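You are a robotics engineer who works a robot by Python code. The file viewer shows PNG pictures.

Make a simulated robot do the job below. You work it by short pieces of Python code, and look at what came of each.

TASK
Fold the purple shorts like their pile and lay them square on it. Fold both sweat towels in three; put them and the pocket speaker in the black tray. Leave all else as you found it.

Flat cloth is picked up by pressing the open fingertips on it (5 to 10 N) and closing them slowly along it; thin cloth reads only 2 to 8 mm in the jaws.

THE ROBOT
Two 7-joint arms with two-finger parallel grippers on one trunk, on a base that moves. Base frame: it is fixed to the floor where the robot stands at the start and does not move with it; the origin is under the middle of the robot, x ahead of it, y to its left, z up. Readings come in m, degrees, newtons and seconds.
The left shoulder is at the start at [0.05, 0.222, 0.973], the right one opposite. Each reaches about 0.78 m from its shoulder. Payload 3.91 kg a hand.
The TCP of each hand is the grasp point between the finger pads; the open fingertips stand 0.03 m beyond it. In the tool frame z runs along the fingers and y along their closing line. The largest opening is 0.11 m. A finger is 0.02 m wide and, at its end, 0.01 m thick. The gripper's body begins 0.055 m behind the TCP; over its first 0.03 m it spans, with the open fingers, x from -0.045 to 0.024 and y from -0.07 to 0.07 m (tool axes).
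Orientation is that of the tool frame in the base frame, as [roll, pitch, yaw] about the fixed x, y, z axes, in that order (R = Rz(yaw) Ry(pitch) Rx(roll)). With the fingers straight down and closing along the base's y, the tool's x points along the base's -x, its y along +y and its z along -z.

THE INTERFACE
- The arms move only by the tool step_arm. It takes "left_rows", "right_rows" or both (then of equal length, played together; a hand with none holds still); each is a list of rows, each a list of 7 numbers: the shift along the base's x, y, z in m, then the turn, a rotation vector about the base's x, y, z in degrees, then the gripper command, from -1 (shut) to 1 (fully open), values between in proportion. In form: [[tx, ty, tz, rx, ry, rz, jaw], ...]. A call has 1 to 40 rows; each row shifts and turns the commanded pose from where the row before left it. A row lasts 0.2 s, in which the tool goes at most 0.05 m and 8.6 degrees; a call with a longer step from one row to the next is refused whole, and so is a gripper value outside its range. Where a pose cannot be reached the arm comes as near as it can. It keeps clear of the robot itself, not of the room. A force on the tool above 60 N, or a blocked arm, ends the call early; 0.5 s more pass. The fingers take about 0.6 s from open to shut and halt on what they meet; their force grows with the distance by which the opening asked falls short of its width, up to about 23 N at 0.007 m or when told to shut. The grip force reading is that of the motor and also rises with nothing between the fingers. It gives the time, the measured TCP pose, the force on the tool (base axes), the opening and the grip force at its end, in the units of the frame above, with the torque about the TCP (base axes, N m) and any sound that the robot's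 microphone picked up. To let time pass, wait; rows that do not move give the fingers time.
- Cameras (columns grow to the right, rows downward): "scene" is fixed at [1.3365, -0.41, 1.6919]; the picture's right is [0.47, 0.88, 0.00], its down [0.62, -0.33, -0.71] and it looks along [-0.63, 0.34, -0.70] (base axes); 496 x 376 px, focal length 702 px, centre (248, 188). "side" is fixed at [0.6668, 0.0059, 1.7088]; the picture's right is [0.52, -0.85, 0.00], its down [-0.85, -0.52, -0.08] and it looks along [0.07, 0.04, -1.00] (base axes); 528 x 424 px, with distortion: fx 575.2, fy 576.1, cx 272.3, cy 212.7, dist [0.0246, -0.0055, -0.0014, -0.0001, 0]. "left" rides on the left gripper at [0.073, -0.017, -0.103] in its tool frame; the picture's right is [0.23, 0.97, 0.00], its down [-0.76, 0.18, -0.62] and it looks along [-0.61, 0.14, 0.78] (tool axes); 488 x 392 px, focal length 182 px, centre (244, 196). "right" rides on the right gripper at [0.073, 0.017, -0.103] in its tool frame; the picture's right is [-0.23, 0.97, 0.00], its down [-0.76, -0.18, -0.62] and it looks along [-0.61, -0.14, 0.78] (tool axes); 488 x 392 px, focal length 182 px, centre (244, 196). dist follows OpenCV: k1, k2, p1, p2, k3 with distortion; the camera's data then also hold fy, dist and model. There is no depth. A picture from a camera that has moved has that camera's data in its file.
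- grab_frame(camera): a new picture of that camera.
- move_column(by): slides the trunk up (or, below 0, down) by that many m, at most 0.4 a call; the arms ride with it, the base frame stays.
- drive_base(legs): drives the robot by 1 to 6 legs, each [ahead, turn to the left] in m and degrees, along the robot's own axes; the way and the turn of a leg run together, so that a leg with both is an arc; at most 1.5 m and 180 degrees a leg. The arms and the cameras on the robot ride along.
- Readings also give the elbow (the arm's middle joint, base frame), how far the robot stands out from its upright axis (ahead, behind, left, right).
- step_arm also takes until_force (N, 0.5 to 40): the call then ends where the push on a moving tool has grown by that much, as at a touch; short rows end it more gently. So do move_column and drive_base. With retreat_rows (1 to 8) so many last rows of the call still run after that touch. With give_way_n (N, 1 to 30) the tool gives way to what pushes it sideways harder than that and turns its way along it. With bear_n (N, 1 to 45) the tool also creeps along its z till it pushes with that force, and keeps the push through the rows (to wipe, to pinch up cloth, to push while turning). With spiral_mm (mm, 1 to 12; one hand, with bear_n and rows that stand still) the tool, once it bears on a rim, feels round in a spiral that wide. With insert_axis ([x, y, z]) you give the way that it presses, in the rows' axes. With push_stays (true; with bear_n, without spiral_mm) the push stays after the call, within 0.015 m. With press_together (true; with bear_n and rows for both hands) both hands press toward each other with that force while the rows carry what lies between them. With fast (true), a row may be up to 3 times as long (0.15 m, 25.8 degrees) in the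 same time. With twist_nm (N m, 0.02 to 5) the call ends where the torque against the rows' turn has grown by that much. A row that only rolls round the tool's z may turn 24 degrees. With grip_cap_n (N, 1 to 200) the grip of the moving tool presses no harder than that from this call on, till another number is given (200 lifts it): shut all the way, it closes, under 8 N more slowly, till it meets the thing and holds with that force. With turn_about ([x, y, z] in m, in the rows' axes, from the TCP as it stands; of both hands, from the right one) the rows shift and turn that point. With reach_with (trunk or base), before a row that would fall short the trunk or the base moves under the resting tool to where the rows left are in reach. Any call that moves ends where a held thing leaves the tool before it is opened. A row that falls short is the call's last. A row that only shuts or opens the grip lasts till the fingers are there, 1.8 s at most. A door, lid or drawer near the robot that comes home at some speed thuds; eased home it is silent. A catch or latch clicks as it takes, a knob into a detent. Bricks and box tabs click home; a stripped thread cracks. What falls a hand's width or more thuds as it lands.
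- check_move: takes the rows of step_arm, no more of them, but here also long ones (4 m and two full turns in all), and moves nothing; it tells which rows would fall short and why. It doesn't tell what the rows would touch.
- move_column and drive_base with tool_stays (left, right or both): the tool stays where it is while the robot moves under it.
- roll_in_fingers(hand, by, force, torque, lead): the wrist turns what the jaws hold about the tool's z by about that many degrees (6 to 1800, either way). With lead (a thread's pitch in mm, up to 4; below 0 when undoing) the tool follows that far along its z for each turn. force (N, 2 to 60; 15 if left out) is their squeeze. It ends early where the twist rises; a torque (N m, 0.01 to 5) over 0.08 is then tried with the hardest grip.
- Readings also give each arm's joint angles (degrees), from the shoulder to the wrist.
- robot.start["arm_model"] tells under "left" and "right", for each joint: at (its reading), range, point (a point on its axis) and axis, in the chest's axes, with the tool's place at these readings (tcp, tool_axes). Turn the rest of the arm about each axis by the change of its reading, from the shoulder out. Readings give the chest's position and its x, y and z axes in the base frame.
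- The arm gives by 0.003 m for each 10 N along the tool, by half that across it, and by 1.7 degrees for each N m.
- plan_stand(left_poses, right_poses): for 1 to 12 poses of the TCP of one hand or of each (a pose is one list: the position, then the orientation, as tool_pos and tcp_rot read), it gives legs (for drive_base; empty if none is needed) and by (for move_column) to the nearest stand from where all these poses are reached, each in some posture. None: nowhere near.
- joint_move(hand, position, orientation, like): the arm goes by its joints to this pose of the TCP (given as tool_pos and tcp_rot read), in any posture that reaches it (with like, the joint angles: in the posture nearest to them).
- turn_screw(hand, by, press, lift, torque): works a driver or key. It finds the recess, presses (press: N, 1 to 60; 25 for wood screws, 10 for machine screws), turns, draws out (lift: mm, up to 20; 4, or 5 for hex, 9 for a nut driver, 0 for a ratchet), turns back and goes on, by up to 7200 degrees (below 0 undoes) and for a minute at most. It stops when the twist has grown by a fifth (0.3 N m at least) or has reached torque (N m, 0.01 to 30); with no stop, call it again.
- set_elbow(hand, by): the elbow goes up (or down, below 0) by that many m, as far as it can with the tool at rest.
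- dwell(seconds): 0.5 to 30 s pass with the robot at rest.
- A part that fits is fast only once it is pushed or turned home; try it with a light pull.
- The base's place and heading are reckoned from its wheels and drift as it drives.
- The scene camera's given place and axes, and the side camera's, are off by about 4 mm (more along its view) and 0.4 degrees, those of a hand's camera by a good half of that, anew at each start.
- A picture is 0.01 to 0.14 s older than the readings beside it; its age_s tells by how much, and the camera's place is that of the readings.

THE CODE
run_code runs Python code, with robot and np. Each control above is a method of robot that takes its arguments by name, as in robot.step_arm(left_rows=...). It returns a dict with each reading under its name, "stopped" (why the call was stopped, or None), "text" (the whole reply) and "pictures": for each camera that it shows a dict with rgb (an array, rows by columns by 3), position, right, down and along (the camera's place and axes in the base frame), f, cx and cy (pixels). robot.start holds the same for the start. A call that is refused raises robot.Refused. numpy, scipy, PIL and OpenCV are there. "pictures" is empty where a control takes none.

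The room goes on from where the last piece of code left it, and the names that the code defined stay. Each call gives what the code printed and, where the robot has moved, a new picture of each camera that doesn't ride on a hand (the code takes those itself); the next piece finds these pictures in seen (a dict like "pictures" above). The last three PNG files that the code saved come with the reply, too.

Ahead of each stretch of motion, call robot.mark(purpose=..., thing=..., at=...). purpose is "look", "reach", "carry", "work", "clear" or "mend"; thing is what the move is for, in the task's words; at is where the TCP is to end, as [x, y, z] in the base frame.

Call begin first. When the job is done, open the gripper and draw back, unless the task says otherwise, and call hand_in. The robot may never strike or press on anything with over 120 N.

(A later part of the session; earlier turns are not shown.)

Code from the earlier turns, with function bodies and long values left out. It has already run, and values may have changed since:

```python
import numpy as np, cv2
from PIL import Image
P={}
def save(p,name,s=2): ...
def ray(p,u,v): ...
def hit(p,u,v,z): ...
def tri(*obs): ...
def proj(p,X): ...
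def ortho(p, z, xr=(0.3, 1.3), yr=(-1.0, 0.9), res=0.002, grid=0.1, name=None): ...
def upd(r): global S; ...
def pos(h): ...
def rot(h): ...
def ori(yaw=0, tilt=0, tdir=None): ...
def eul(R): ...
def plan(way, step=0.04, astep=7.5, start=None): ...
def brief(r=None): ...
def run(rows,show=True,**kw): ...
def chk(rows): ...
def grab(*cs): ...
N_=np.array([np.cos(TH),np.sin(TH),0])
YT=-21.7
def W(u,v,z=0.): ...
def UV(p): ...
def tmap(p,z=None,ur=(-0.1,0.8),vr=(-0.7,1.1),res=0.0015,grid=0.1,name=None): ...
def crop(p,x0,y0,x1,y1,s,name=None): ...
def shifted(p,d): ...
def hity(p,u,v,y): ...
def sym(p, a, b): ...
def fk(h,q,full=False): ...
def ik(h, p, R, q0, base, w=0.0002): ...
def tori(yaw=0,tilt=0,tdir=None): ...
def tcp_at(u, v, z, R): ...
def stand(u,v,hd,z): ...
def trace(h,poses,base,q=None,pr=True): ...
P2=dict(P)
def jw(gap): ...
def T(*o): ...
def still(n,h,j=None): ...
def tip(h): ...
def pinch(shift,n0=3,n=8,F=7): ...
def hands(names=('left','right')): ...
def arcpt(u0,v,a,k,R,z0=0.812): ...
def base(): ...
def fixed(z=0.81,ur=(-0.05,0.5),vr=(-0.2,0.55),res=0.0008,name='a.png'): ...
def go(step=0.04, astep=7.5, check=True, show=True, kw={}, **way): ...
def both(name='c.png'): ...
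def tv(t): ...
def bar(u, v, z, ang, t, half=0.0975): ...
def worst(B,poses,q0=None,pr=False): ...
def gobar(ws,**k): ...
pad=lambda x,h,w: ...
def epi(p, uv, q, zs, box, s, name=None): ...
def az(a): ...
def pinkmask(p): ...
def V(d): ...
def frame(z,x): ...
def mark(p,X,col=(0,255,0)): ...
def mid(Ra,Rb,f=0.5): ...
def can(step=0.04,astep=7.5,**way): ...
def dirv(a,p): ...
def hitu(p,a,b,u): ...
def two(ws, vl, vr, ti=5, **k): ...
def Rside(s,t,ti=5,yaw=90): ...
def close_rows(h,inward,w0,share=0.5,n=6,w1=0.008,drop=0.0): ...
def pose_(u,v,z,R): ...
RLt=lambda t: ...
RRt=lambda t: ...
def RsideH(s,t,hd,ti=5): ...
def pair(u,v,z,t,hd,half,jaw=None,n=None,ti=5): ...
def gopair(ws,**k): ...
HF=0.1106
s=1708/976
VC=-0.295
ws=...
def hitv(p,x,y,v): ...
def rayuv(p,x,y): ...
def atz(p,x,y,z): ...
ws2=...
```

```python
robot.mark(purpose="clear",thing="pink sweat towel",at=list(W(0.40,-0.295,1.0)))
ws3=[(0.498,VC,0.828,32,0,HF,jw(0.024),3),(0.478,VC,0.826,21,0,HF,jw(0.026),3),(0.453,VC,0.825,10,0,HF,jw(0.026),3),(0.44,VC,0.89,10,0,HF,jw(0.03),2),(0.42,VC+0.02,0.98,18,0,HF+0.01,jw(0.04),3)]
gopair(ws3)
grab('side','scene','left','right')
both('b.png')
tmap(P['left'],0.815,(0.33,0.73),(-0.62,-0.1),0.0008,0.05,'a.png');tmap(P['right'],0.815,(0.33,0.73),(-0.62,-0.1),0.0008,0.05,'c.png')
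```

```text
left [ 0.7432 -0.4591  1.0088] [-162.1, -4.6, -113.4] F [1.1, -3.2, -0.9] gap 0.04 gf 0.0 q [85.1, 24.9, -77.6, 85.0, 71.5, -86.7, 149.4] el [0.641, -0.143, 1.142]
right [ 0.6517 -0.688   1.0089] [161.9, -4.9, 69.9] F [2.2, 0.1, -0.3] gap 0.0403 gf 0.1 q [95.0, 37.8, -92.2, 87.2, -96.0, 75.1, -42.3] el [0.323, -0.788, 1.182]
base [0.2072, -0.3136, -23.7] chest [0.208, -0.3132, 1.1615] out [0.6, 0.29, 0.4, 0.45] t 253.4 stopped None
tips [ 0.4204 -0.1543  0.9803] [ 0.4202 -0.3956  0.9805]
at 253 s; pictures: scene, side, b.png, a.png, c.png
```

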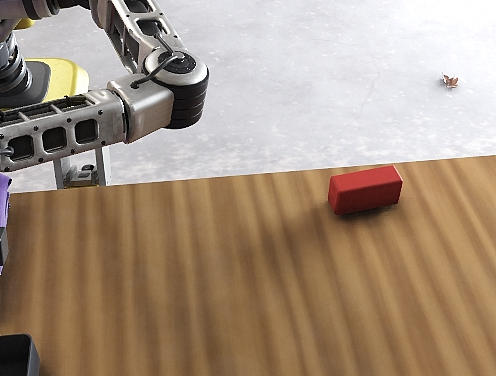

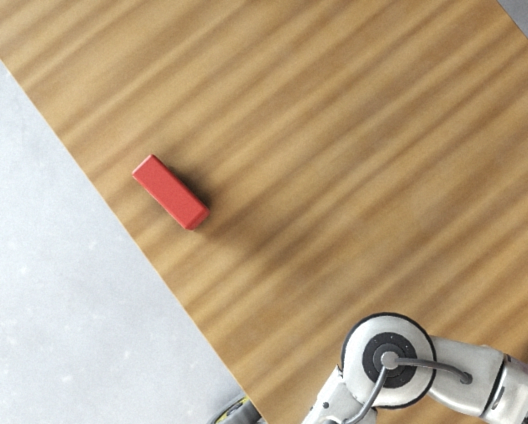

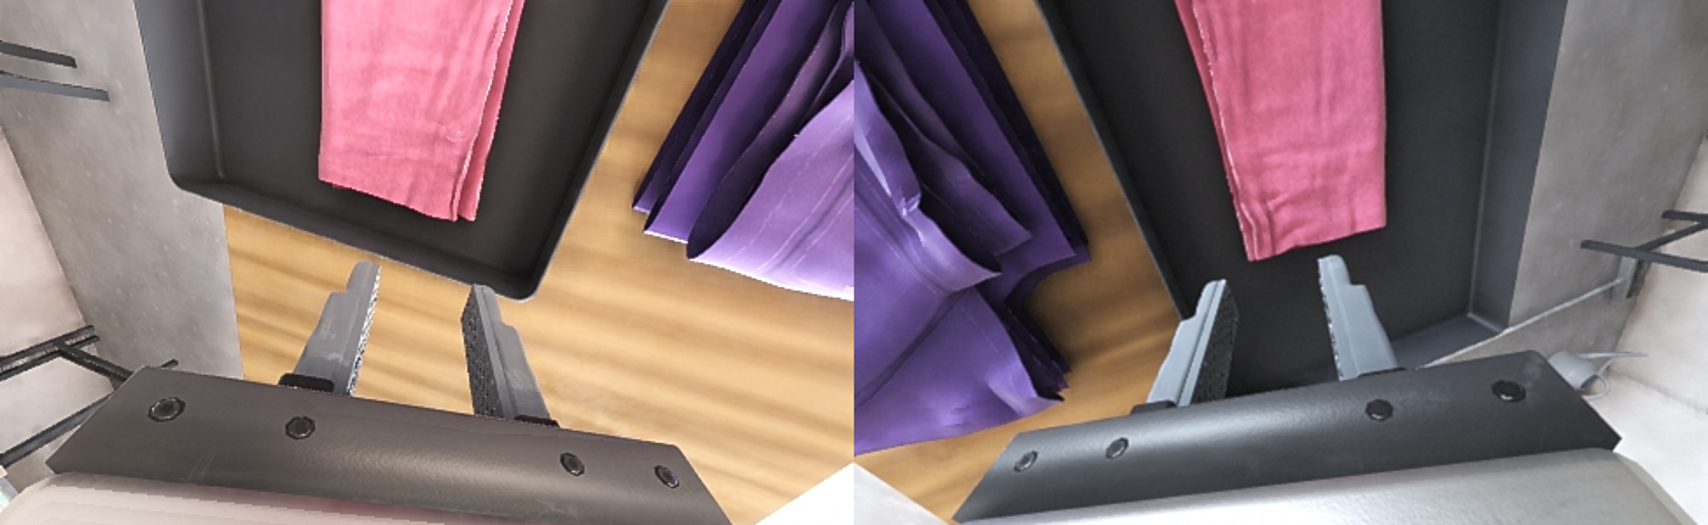

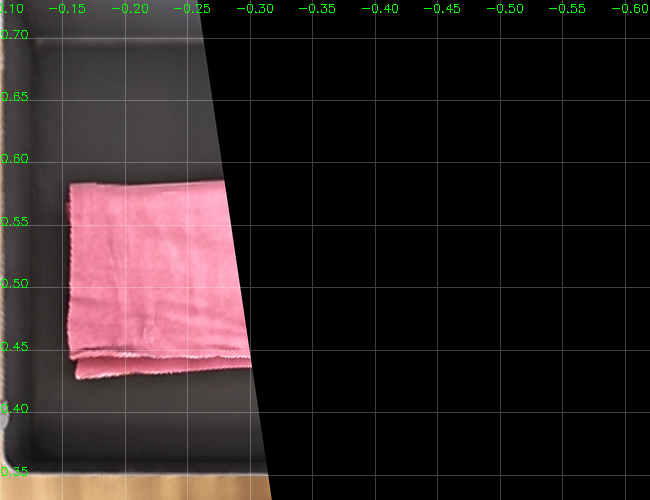

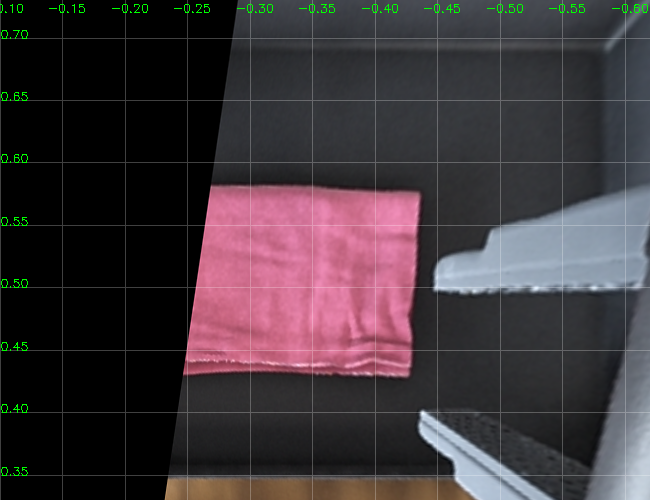

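```python
def buv():
    b=base();q=UV(np.array([b[0],b[1],0]));return round(float(q[0]),3),round(float(q[1]),3),round(b[2]-YT,1),b[3]
print(buv())
robot.mark(purpose="reach",thing="blue sweat towel",at=list(W(0.42,0.33,1.0)))
r=upd(robot.drive_base(legs=[[-0.37,0],[0,77],[0.255,0],[0.415,-73]]))
brief();print(buv(),tip('left'),tip('right'))
grab('side','scene','left','right')
both('b.png')
```

```text
(-0.141, -0.215, -2.0, 1.1615)
left [0.9307 0.0385 1.0085] [-162.2, -4.6, -109.7] F [-0.3, -1.0, -0.7] gap 0.04 gf 0.0 q [84.9, 24.8, -77.5, 84.7, 71.5, -86.8, 149.1] el [0.806, 0.347, 1.141]
right [ 0.8545 -0.196   1.0088] [162.0, -4.9, 73.7] F [1.5, -1.0, 1.3] gap 0.0403 gf 0.0 q [94.9, 37.7, -92.1, 86.9, -95.9, 75.2, -42.5] el [0.533, -0.318, 1.182]
base [0.3849, 0.1475, -19.9] chest [0.3862, 0.1485, 1.1615] out [0.6, 0.29, 0.4, 0.45] t 263.9 stopped None
(-0.146, 0.279, 1.8, 1.1615) [0.4108 0.3779 0.98  ] [0.4264 0.1371 0.9804]
at 264 s; pictures: scene, side, b.png
```

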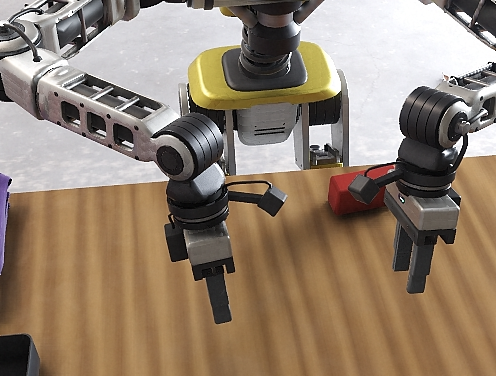

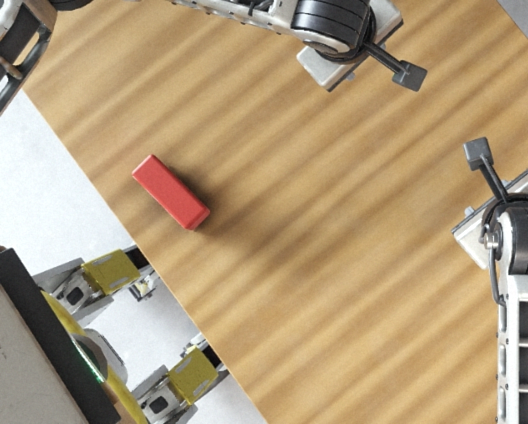

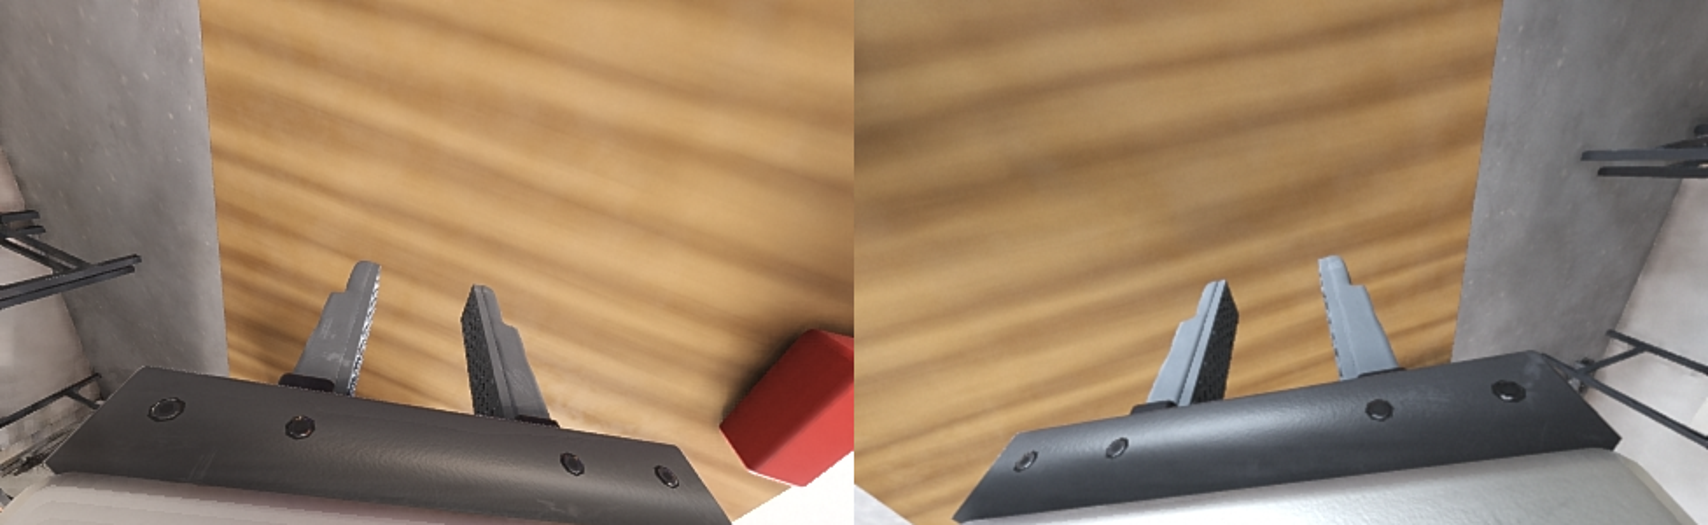

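```python
for h in ('left','right'):
    tp=W(*tip(h));print(h,proj(P['scene'],tp), proj(P['side'],P[h]['position']),proj(P['scene'],P[h]['position']))
robot.mark(purpose="reach",thing="blue sweat towel",at=list(W(0.45,0.72,0.96)))
Ra=Rside(1,16,-14,90)
r=go(left=[((0.44,0.66,0.96),Ra,jw(0.04))])
grab('left');Q1=P['left']
r=go(left=[((0.45,0.77,0.925),Rside(1,16,-8,90),jw(0.04))])
grab('left');Q2=P['left']
Image.fromarray(cv2.resize(Q1['rgb'],None,fx=2.5,fy=2.5,interpolation=cv2.INTER_CUBIC)).save('a.png')
Image.fromarray(cv2.resize(Q2['rgb'],None,fx=2.5,fy=2.5,interpolation=cv2.INTER_CUBIC)).save('b.png')
```

```text
left [406.0393 275.6896] [404.8453  83.2128] [366.8959 191.9319]
right [219.7429 302.9601] [481.3094 169.4695] [265.7183 204.2832]
left [1.0606 0.2805 0.9881] [-163.3, 13.2, -107.7] F [-1.6, -2.1, -0.2] gap 0.04 gf 0.0 q [85.2, 45.9, -80.9, 73.2, 65.8, -85.8, 117.1] el [0.785, 0.453, 1.145]
right [ 0.8545 -0.1961  1.0087] [162.0, -4.9, 73.7] F [1.0, -0.8, 0.5] gap 0.0403 gf 0.0 q [95.0, 37.7, -92.1, 86.9, -95.8, 75.3, -42.5] el [0.533, -0.318, 1.181]
base [0.3851, 0.1474, -19.9] chest [0.3863, 0.1485, 1.1606] out [0.63, 0.29, 0.49, 0.45] t 265.7 stopped None
tips [0.4409 0.6599 0.9601] [0.4265 0.137  0.9803]
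left [1.1105 0.3821 0.9539] [-164.2, 7.7, -109.8] F [-1.8, -2.1, 0.1] gap 0.04 gf 0.1 q [81.4, 48.2, -77.8, 50.8, 73.7, -75.3, 91.9] el [0.779, 0.465, 1.134]
right [ 0.8545 -0.1962  1.0086] [162.0, -4.9, 73.7] F [1.2, -1.1, -0.6] gap 0.0403 gf 0.1 q [94.9, 37.7, -92.1, 86.9, -95.9, 75.2, -42.5] el [0.533, -0.318, 1.182]
base [0.3851, 0.1474, -19.9] chest [0.3863, 0.1484, 1.1615] out [0.64, 0.29, 0.5, 0.45] t 266.8 stopped None
tips [0.4496 0.7698 0.9253] [0.4265 0.137  0.9802]
at 267 s; pictures: scene, side, a.png, b.png
```

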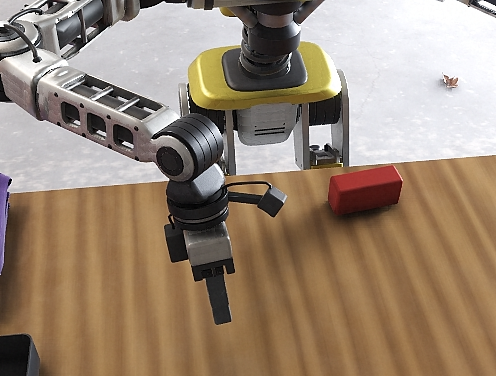

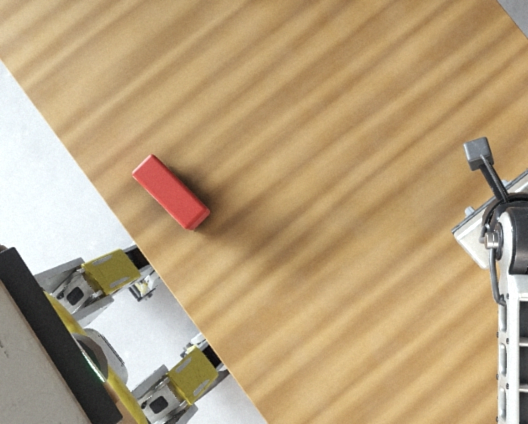

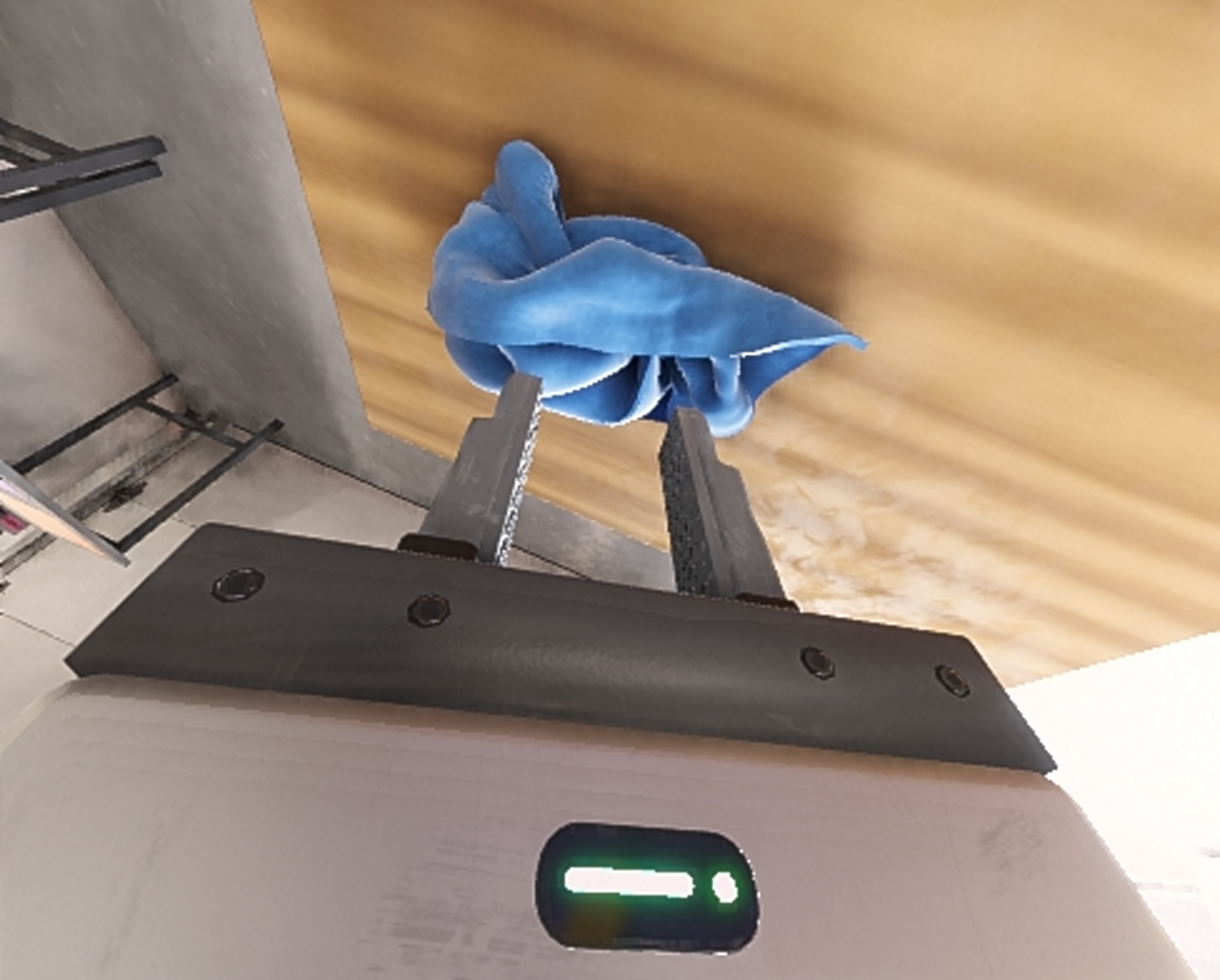

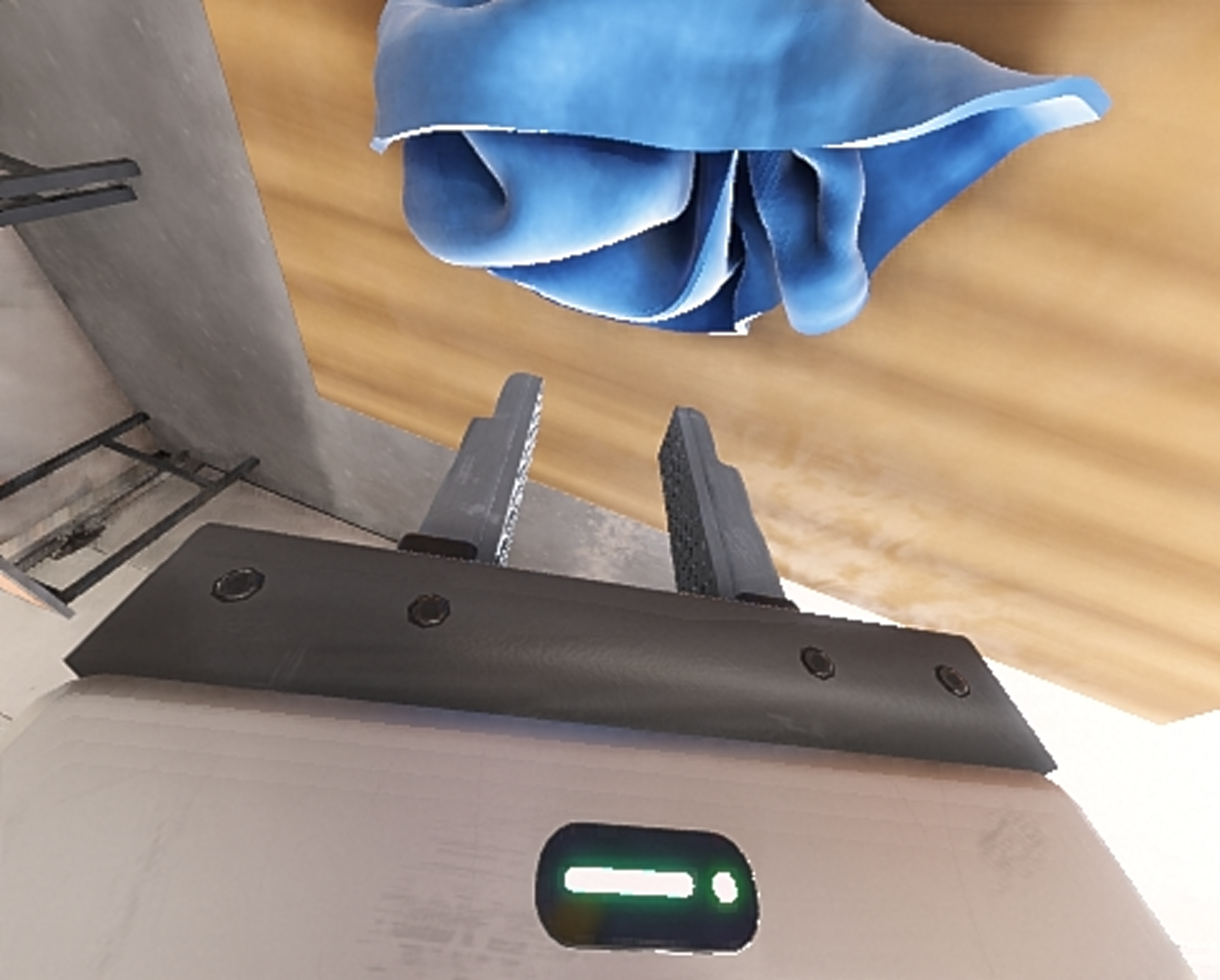

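```python
def z_(p,x0,y0,x1,y1,k):
    return cv2.resize(p['rgb'][y0:y1,x0:x1],None,fx=k,fy=k,interpolation=cv2.INTER_CUBIC)
Image.fromarray(z_(Q2,135,0,455,145,5)).save('a.png')
Image.fromarray(z_(Q1,160,45,360,185,8)).save('b.png')
Image.fromarray(z_(P2['left'],235,75,325,175,9)).save('c.png')
print(T((Q1,865/2.5,345/2.5),(Q2,1108/2.5,103/2.5)))
print(T((Q1,428/2.5,305/2.5),(Q2,374/2.5,148/2.5)))
print(UV(Q1['position']),UV(Q2['position']))
```

```text
(array([0.343 , 0.6651, 0.8302]), [0.0001, 0.0001])
(array([0.5948, 0.744 , 0.8373]), [0.001, 0.001])
[0.4264 0.5576 1.0721] [0.433  0.6793 1.0466]
at 267 s; pictures: a.png, b.png, c.png
```

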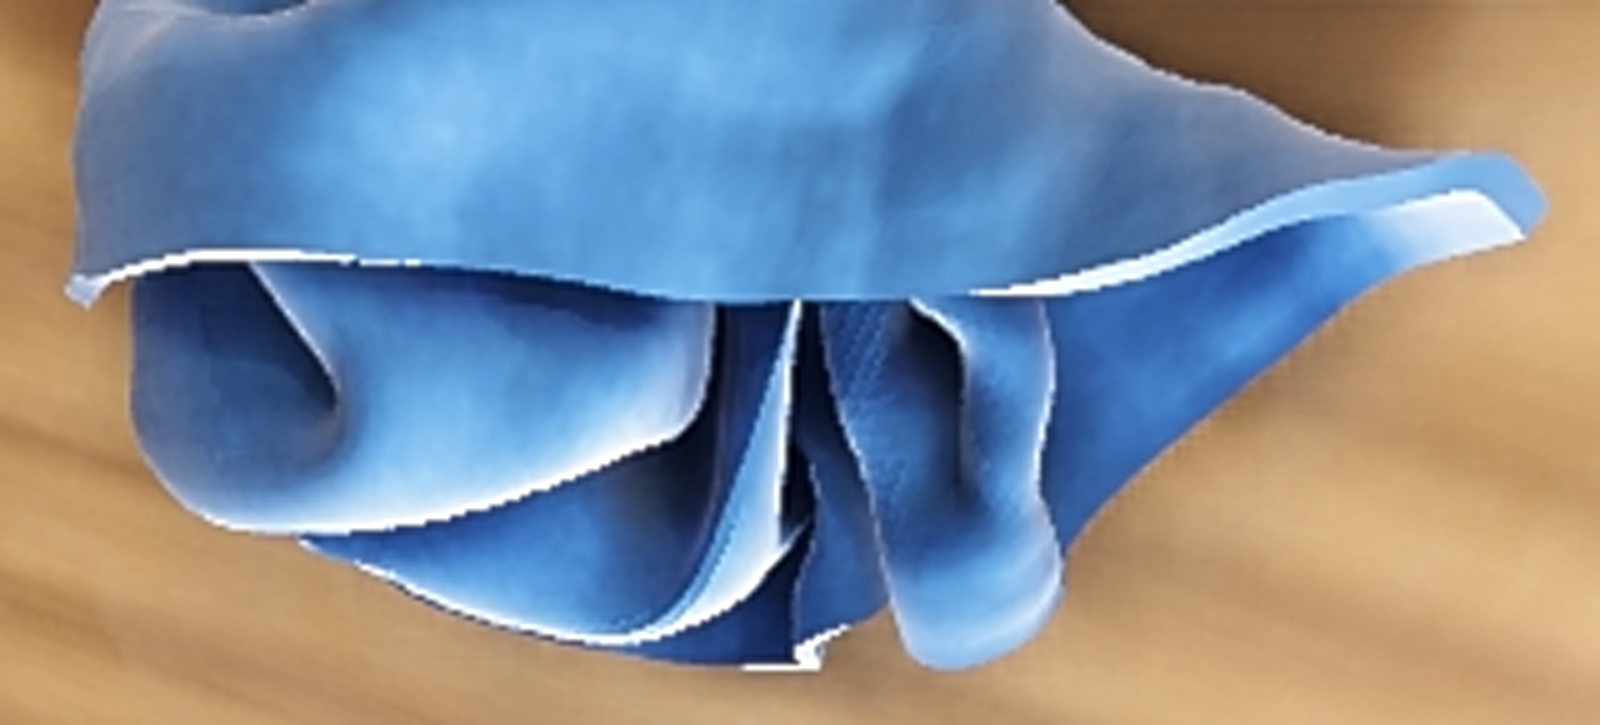

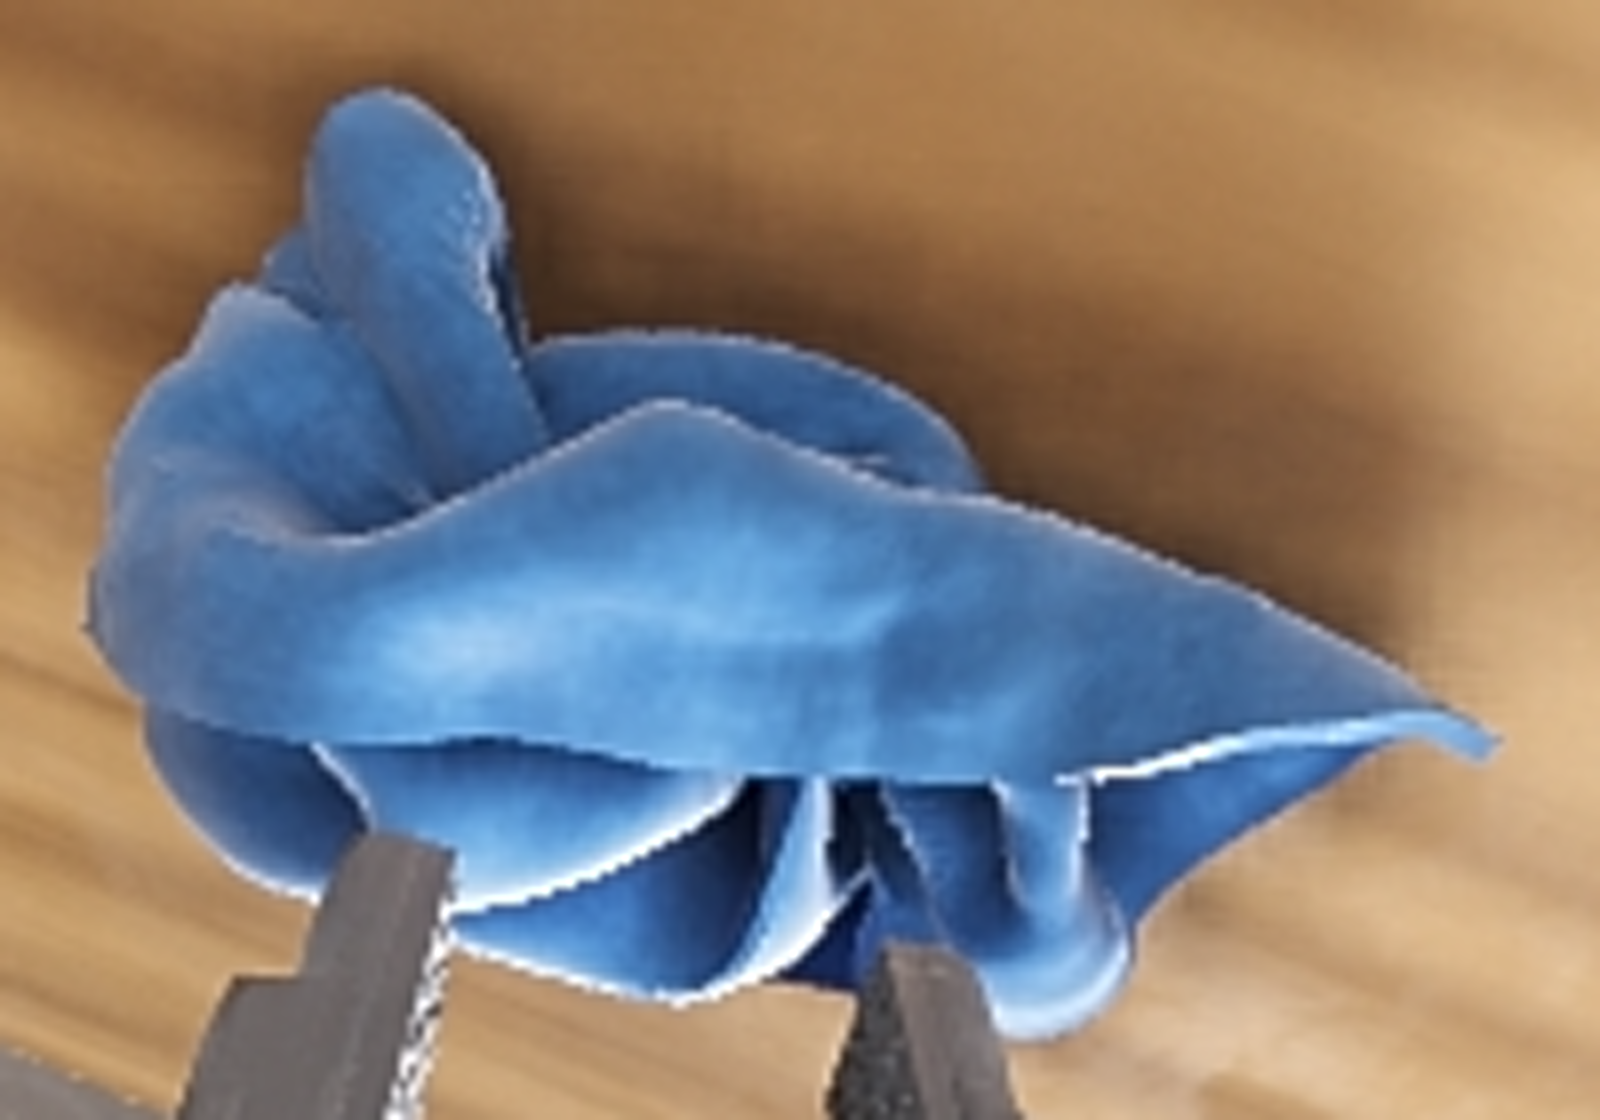

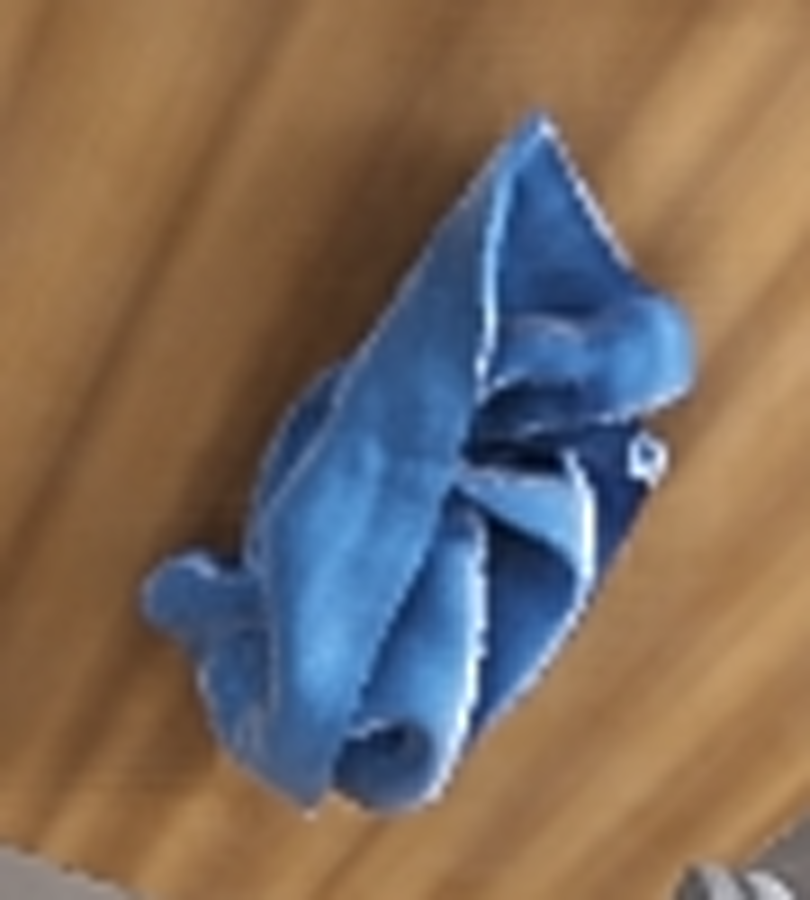

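```python
def curve3(pa,ca,pb,cb,n=200):
    cb=np.array(cb,float);tt=np.linspace(0,len(cb)-1,n);db=np.c_[np.interp(tt,range(len(cb)),cb[:,0]),np.interp(tt,range(len(cb)),cb[:,1])]
    out=[]
    for x,y in ca:
        a,d=rayuv(pa,x,y);best=None
        for xb,yb in db:
            b,e=rayuv(pb,xb,yb);t=np.linalg.lstsq(np.c_[d,-e],b-a,rcond=None)[0];X=a+t[0]*d;Y=b+t[1]*e;er=np.linalg.norm(X-Y)
            if best is None or er<best[0]: best=(er,(X+Y)/2)
        out.append((UV(best[1]).round(3),round(best[0],4)))
    return out
q2=lambda L:[(135+x/5-0.4,y/5-0.4) for x,y in L];q1=lambda L:[(160+x/8-0.44,45+y/8-0.44) for x,y in L]
short2=q2([(1535,212),(1475,172),(1400,185),(1300,205),(1200,245),(1100,282),(980,296),(800,300),(650,297),(450,265),(250,255),(150,268),(82,293)])
short1=q1([(1490,745),(1430,718),(1380,720),(1250,737),(1160,760),(1070,780),(900,782),(700,770),(520,740),(350,742),(200,720),(140,695),(88,625)])
for o in curve3(Q2,short2,Q1,short1): print('short',o)
long2=q2([(1522,238),(1420,265),(1350,305),(1250,385),(1150,465),(1070,545)])
long1=q1([(1480,758),(1420,738),(1385,745),(1300,800),(1200,860),(1135,925)])
for o in curve3(Q2,long2,Q1,long1): print('long',o)
ridge2=q2([(1440,155),(1340,140),(1240,92),(1160,70),(1060,5)])
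ridge1=q1([(1440,712),(1350,650),(1260,600),(1180,570),(1050,515),(950,492),(880,490)])
for o in curve3(Q2,ridge2,Q1,ridge1): print('ridge',o)
```

```text
short (array([0.343, 0.666, 0.828]), np.float64(0.0003))
short (array([0.355, 0.664, 0.832]), np.float64(0.0))
short (array([0.364, 0.668, 0.834]), np.float64(0.0002))
short (array([0.376, 0.673, 0.837]), np.float64(0.0004))
short (array([0.387, 0.68 , 0.84 ]), np.float64(0.0))
short (array([0.398, 0.688, 0.842]), np.float64(0.0002))
short (array([0.416, 0.694, 0.849]), np.float64(0.0006))
short (array([0.443, 0.701, 0.855]), np.float64(0.0002))
short (array([0.466, 0.707, 0.86 ]), np.float64(0.0005))
short (array([0.498, 0.71 , 0.87 ]), np.float64(0.0008))
short (array([0.528, 0.716, 0.881]), np.float64(0.0001))
short (array([0.549, 0.723, 0.877]), np.float64(0.0001))
short (array([0.588, 0.741, 0.845]), np.float64(0.0))
long (array([0.342, 0.668, 0.828]), np.float64(0.0012))
long (array([0.348, 0.674, 0.816]), np.float64(0.0001))
long (array([0.35 , 0.682, 0.806]), np.float64(0.0))
long (array([0.357, 0.697, 0.805]), np.float64(0.0))
long (array([0.364, 0.715, 0.801]), np.float64(0.0001))
long (array([0.369, 0.734, 0.799]), np.float64(0.0))
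ridge (array([0.359, 0.663, 0.827]), np.float64(0.0001))
ridge (array([0.371, 0.664, 0.818]), np.float64(0.0))
ridge (array([0.389, 0.663, 0.818]), np.float64(0.0001))
ridge (array([0.402, 0.663, 0.818]), np.float64(0.0003))
ridge (array([0.422, 0.66 , 0.824]), np.float64(0.0002))
at 267 s; pictures: none, as the robot has not moved
```

```python
robot.mark(purpose="reach",thing="blue sweat towel",at=list(W(0.366,0.669,0.842)))
Rg=tori(13,0,0)
print(Rg.as_matrix().round(2), N_)
r=go(left=[((0.385,0.69,0.90),tori(30,4,0),jw(0.034)),((0.366,0.669,0.858),Rg,jw(0.032),3)],astep=8.4)
grab('left');Q3=P['left']
Image.fromarray(cv2.resize(Q3['rgb'][:280],None,fx=3,fy=3,interpolation=cv2.INTER_CUBIC)).save('a.png')
for pt in [(0.343,0.666,0.828),(0.364,0.668,0.834),(0.398,0.688,0.842),(0.35,0.682,0.806),(0.369,0.734,0.80)]:
    print(pt,(np.array(proj(Q3,W(*pt)))*3).round())
```

```text
[[-0.99  0.15  0.  ]
 [ 0.15  0.99  0.  ]
 [ 0.    0.   -1.  ]] [ 0.9291 -0.3697  0.    ]
left [1.0043 0.3207 0.8872] [-179.9, 0.3, 171.5] F [0.6, -0.6, -0.5] gap 0.031 gf 0.1 q [75.1, 51.7, -82.0, 70.2, 82.6, -83.1, 29.7] el [0.767, 0.482, 1.113]
right [ 0.8545 -0.1959  1.0088] [162.0, -4.9, 73.7] F [1.3, -1.5, 0.4] gap 0.0403 gf 0.1 q [94.9, 37.7, -92.1, 86.9, -95.9, 75.2, -42.5] el [0.533, -0.318, 1.182]
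base [0.3851, 0.1474, -19.9] chest [0.3863, 0.1487, 1.1617] out [0.6, 0.29, 0.5, 0.45] t 269.5 stopped None
tips [0.3657 0.6693 0.8572] [0.4264 0.1372 0.9804]
(0.343, 0.666, 0.828) [756. 384.]
(0.364, 0.668, 0.834) [730. 456.]
(0.398, 0.688, 0.842) [739. 574.]
(0.35, 0.682, 0.806) [786. 402.]
(0.369, 0.734, 0.8) [876. 498.]
at 270 s; pictures: scene, side, a.png
```

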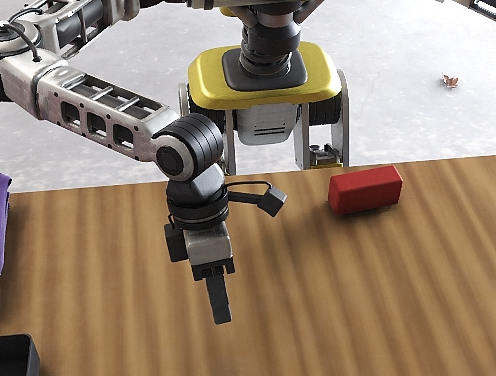

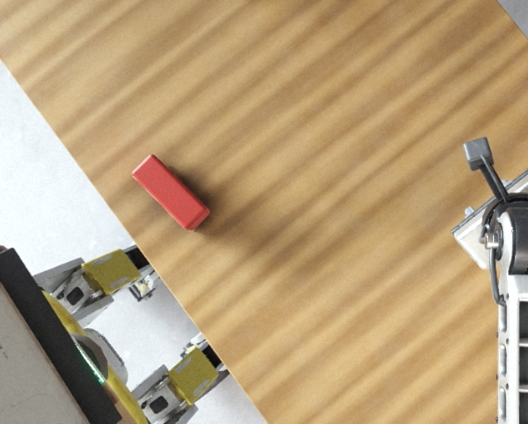

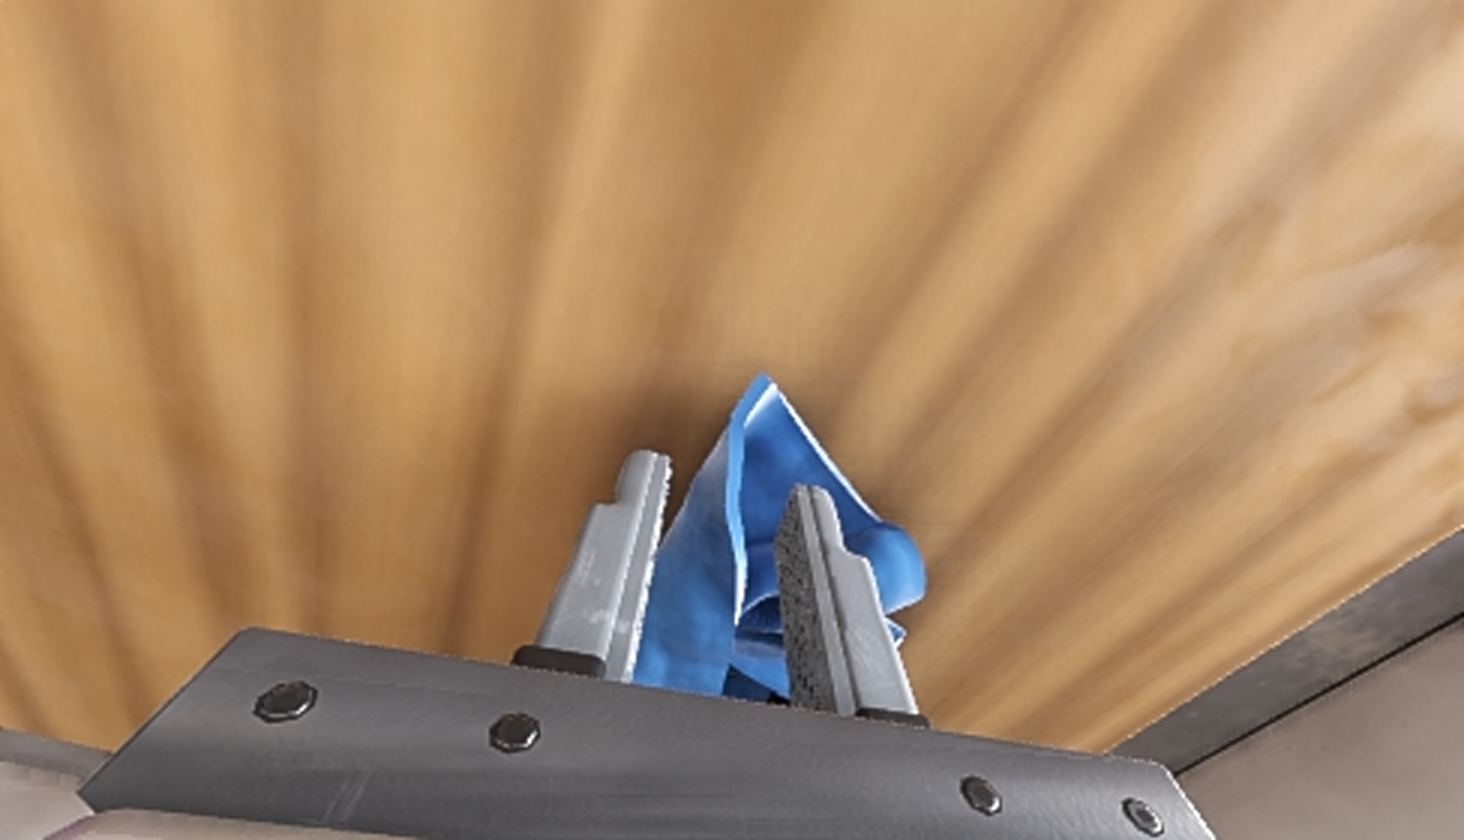

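```python
r=go(left=[((0.365,0.670,0.8105),None,None,4)],show=False)
r=go(left=[((0.365,0.669,0.8105),None,jw(0.008),4),(None,None,-1,3)])
grab('left');Q4=P['left']
Image.fromarray(cv2.resize(Q4['rgb'][:280],None,fx=3,fy=3,interpolation=cv2.INTER_CUBIC)).save('a.png')
```

```text
tips [0.3657 0.6694 0.8116] [0.4265 0.1372 0.9804]
left [1.0035 0.3215 0.8407] [-179.8, 0.3, 171.7] F [0.5, 0.5, 0.9] gap 0.0032 gf 19.1 q [71.6, 50.0, -85.0, 66.9, 82.7, -76.7, 28.8] el [0.767, 0.4761, 1.098]
right [ 0.8545 -0.196   1.0087] [162.0, -4.9, 73.7] F [1.3, -1.5, 0.4] gap 0.0403 gf 0.2 q [94.9, 37.7, -92.1, 86.9, -95.9, 75.2, -42.5] el [0.533, -0.318, 1.182]
base [0.3851, 0.1474, -19.9] chest [0.3863, 0.1486, 1.1613] out [0.6, 0.29, 0.5, 0.45] t 274.1 stopped None
tips [0.3647 0.6697 0.8107] [0.4264 0.1371 0.9803]
at 274 s; pictures: scene, side, a.png
```

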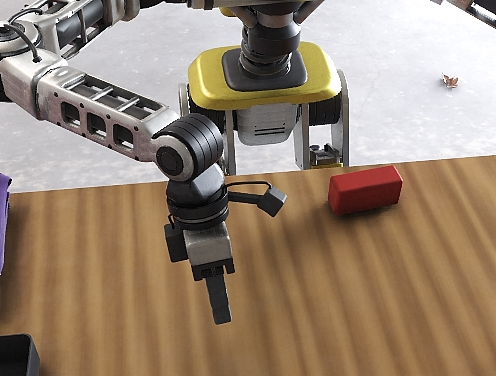

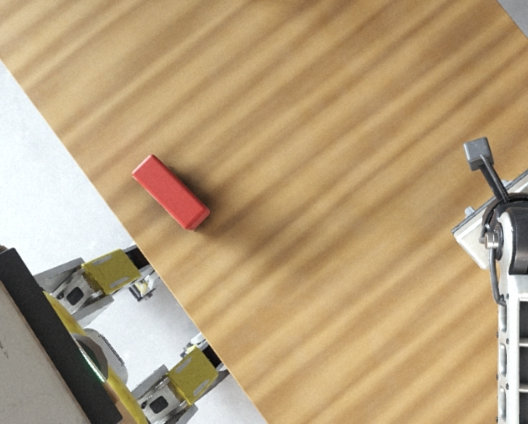

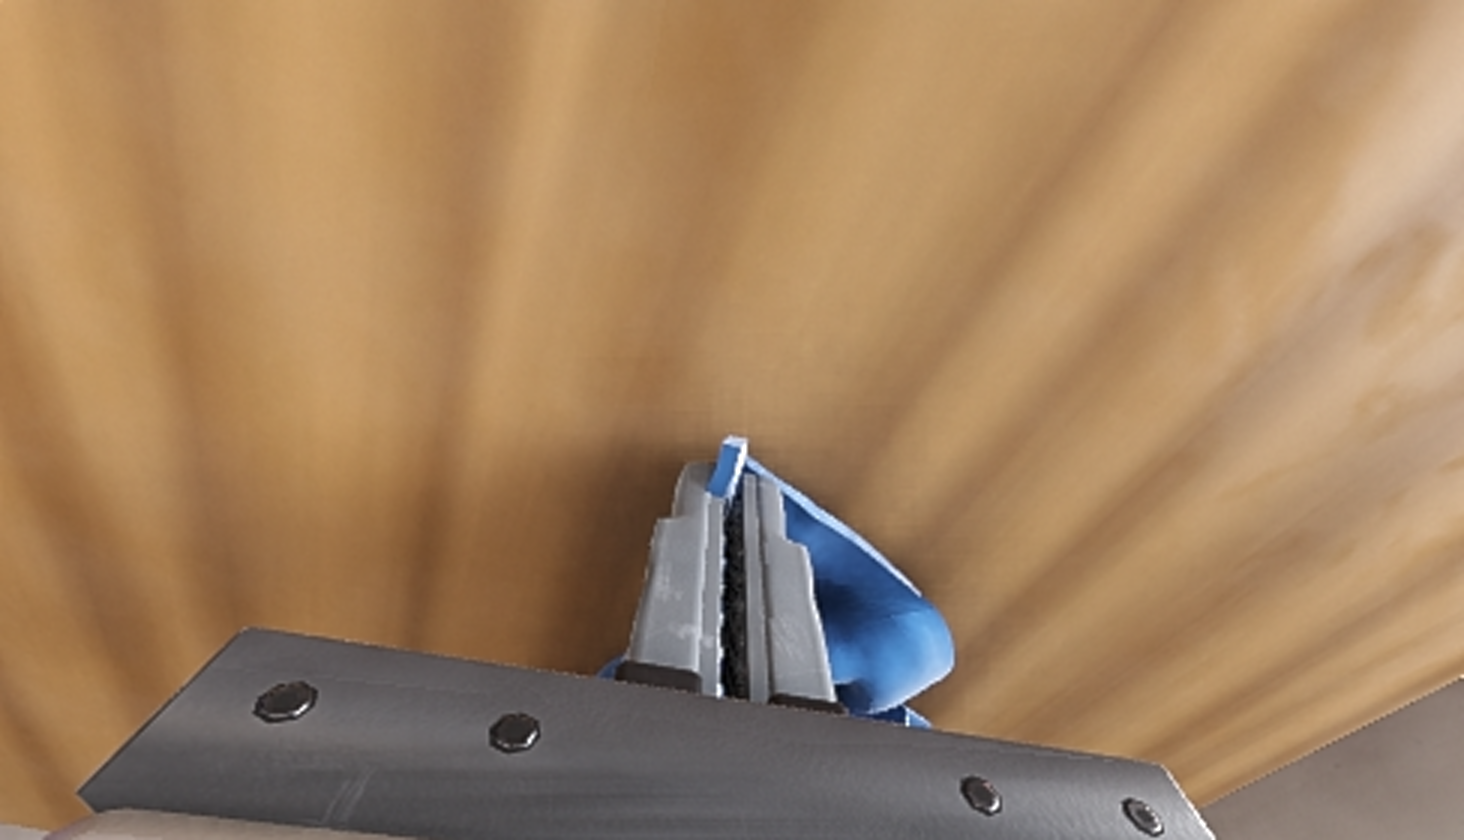

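```python
robot.mark(purpose="work",thing="blue sweat towel",at=list(W(0.32,0.34,1.37)))
r=upd(robot.move_column(by=0.07))
print(tip('left'),tip('right'),buv())
RW=tori(-110,75,70)
L=[((0.385,0.66,1.02),tori(0,12,0),None),((0.385,0.60,1.20),tori(-35,22,0),None),((0.36,0.48,1.32),tori(-70,28,0),None),((0.335,0.35,1.34),tori(-90,28,0),None)]
Rc=rot('right')
Rr=[((0.40,0.11,1.07),mid(Rc,RW,0.25),jw(0.045)),((0.36,0.09,1.09),mid(Rc,RW,0.5),jw(0.045)),((0.33,0.075,1.11),mid(Rc,RW,0.75),jw(0.045)),((0.30,0.07,1.12),RW,jw(0.045))]
r=go(left=L,right=Rr,step=0.04,astep=8.4)
grab('side','scene','left','right')
both('b.png')
```

```text
[0.3648 0.6694 0.8796] [0.4265 0.1372 1.0494] (-0.146, 0.279, 1.8, 1.2324)
left [0.8444 0.0412 1.3666] [151.7, 0.0, 68.4] F [-0.6, -1.6, 0.0] gap 0.0032 gf 18.7 q [127.1, 18.6, -81.6, 80.0, 96.8, -101.6, -28.7] el [0.75, 0.334, 1.408]
right [ 0.7022 -0.2341  1.1282] [-180.0, -75.0, 47.9] F [2.2, 2.8, -0.3] gap 0.0432 gf 0.1 q [63.7, 85.9, -73.0, 109.3, -18.0, 43.9, -86.1] el [0.294, -0.368, 1.219]
base [0.3851, 0.1474, -19.9] chest [0.3865, 0.1487, 1.2321] out [0.49, 0.29, 0.36, 0.58] t 279.6 stopped None
tips [0.3345 0.3505 1.3402] [0.3001 0.0693 1.1204]
at 281 s; pictures: scene, side, b.png
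```

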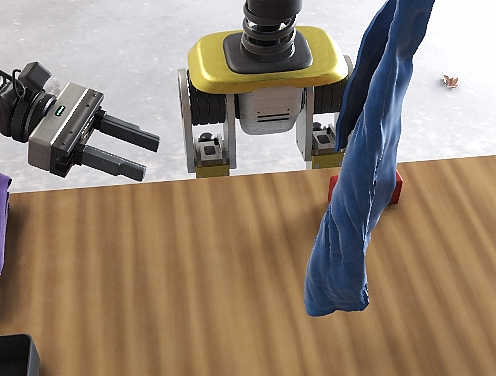

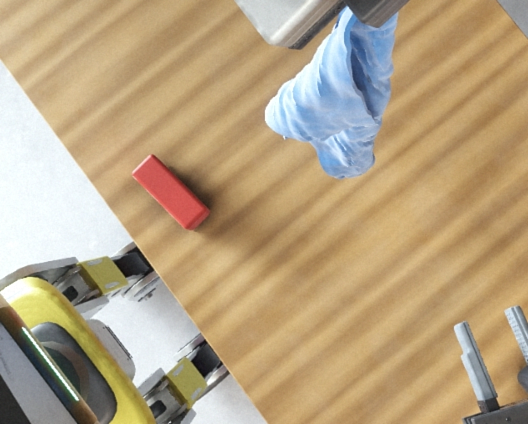

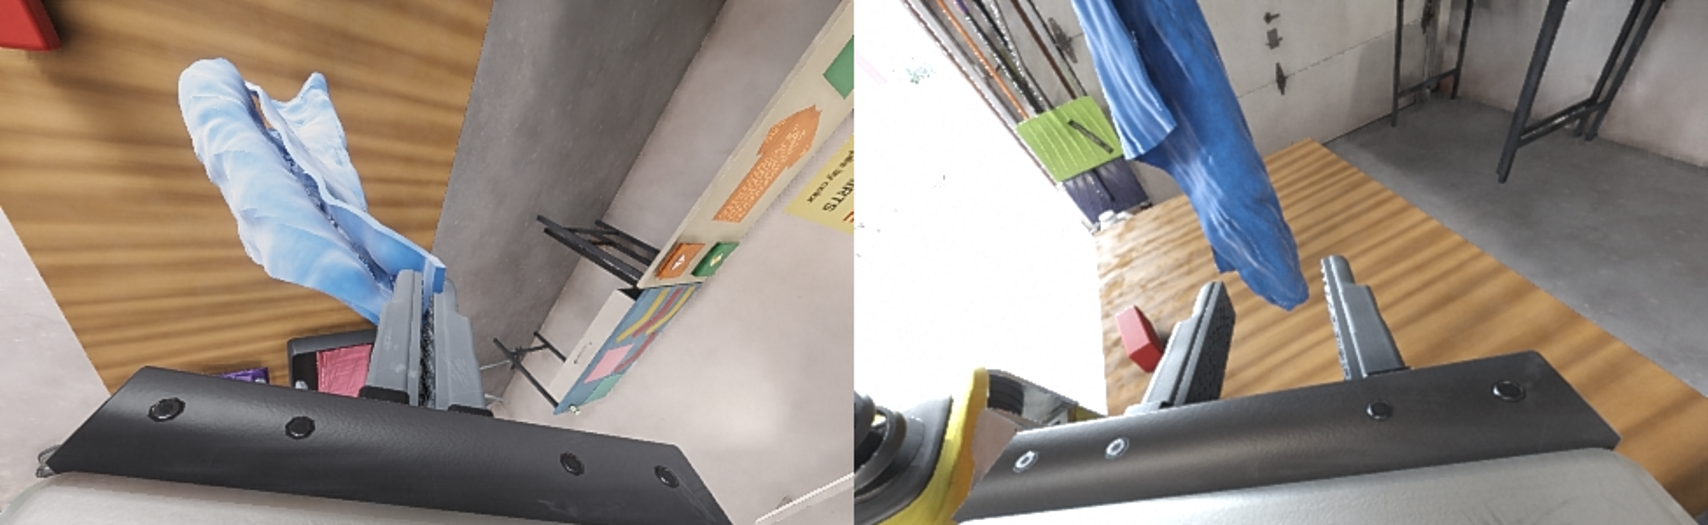

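```python
grab('side','scene','left','right');H2={k:P[k] for k in P}
def br(im,g=0.7): return (255*(im/255.)**g).astype(np.uint8)
Image.fromarray(np.hstack([br(z_(P['scene'],290,0,450,200,5)),br(z_(P['right'],100,0,260,200,5))])).save('a.png')
Image.fromarray(np.hstack([br(z_(P['side'],250,0,410,200,5),2.0),br(z_(P['left'],95,15,265,215,5),2.0)])).save('b.png')
print({k:UV(P[k]['position']).round(3) for k in P})
```

```text
{'scene': array([0.944, 0.113, 1.692]), 'side': array([0.168, 0.252, 1.709]), 'left': array([0.257, 0.424, 1.449]), 'right': array([ 0.278, -0.039,  1.226])}
at 285 s; pictures: a.png, b.png
```

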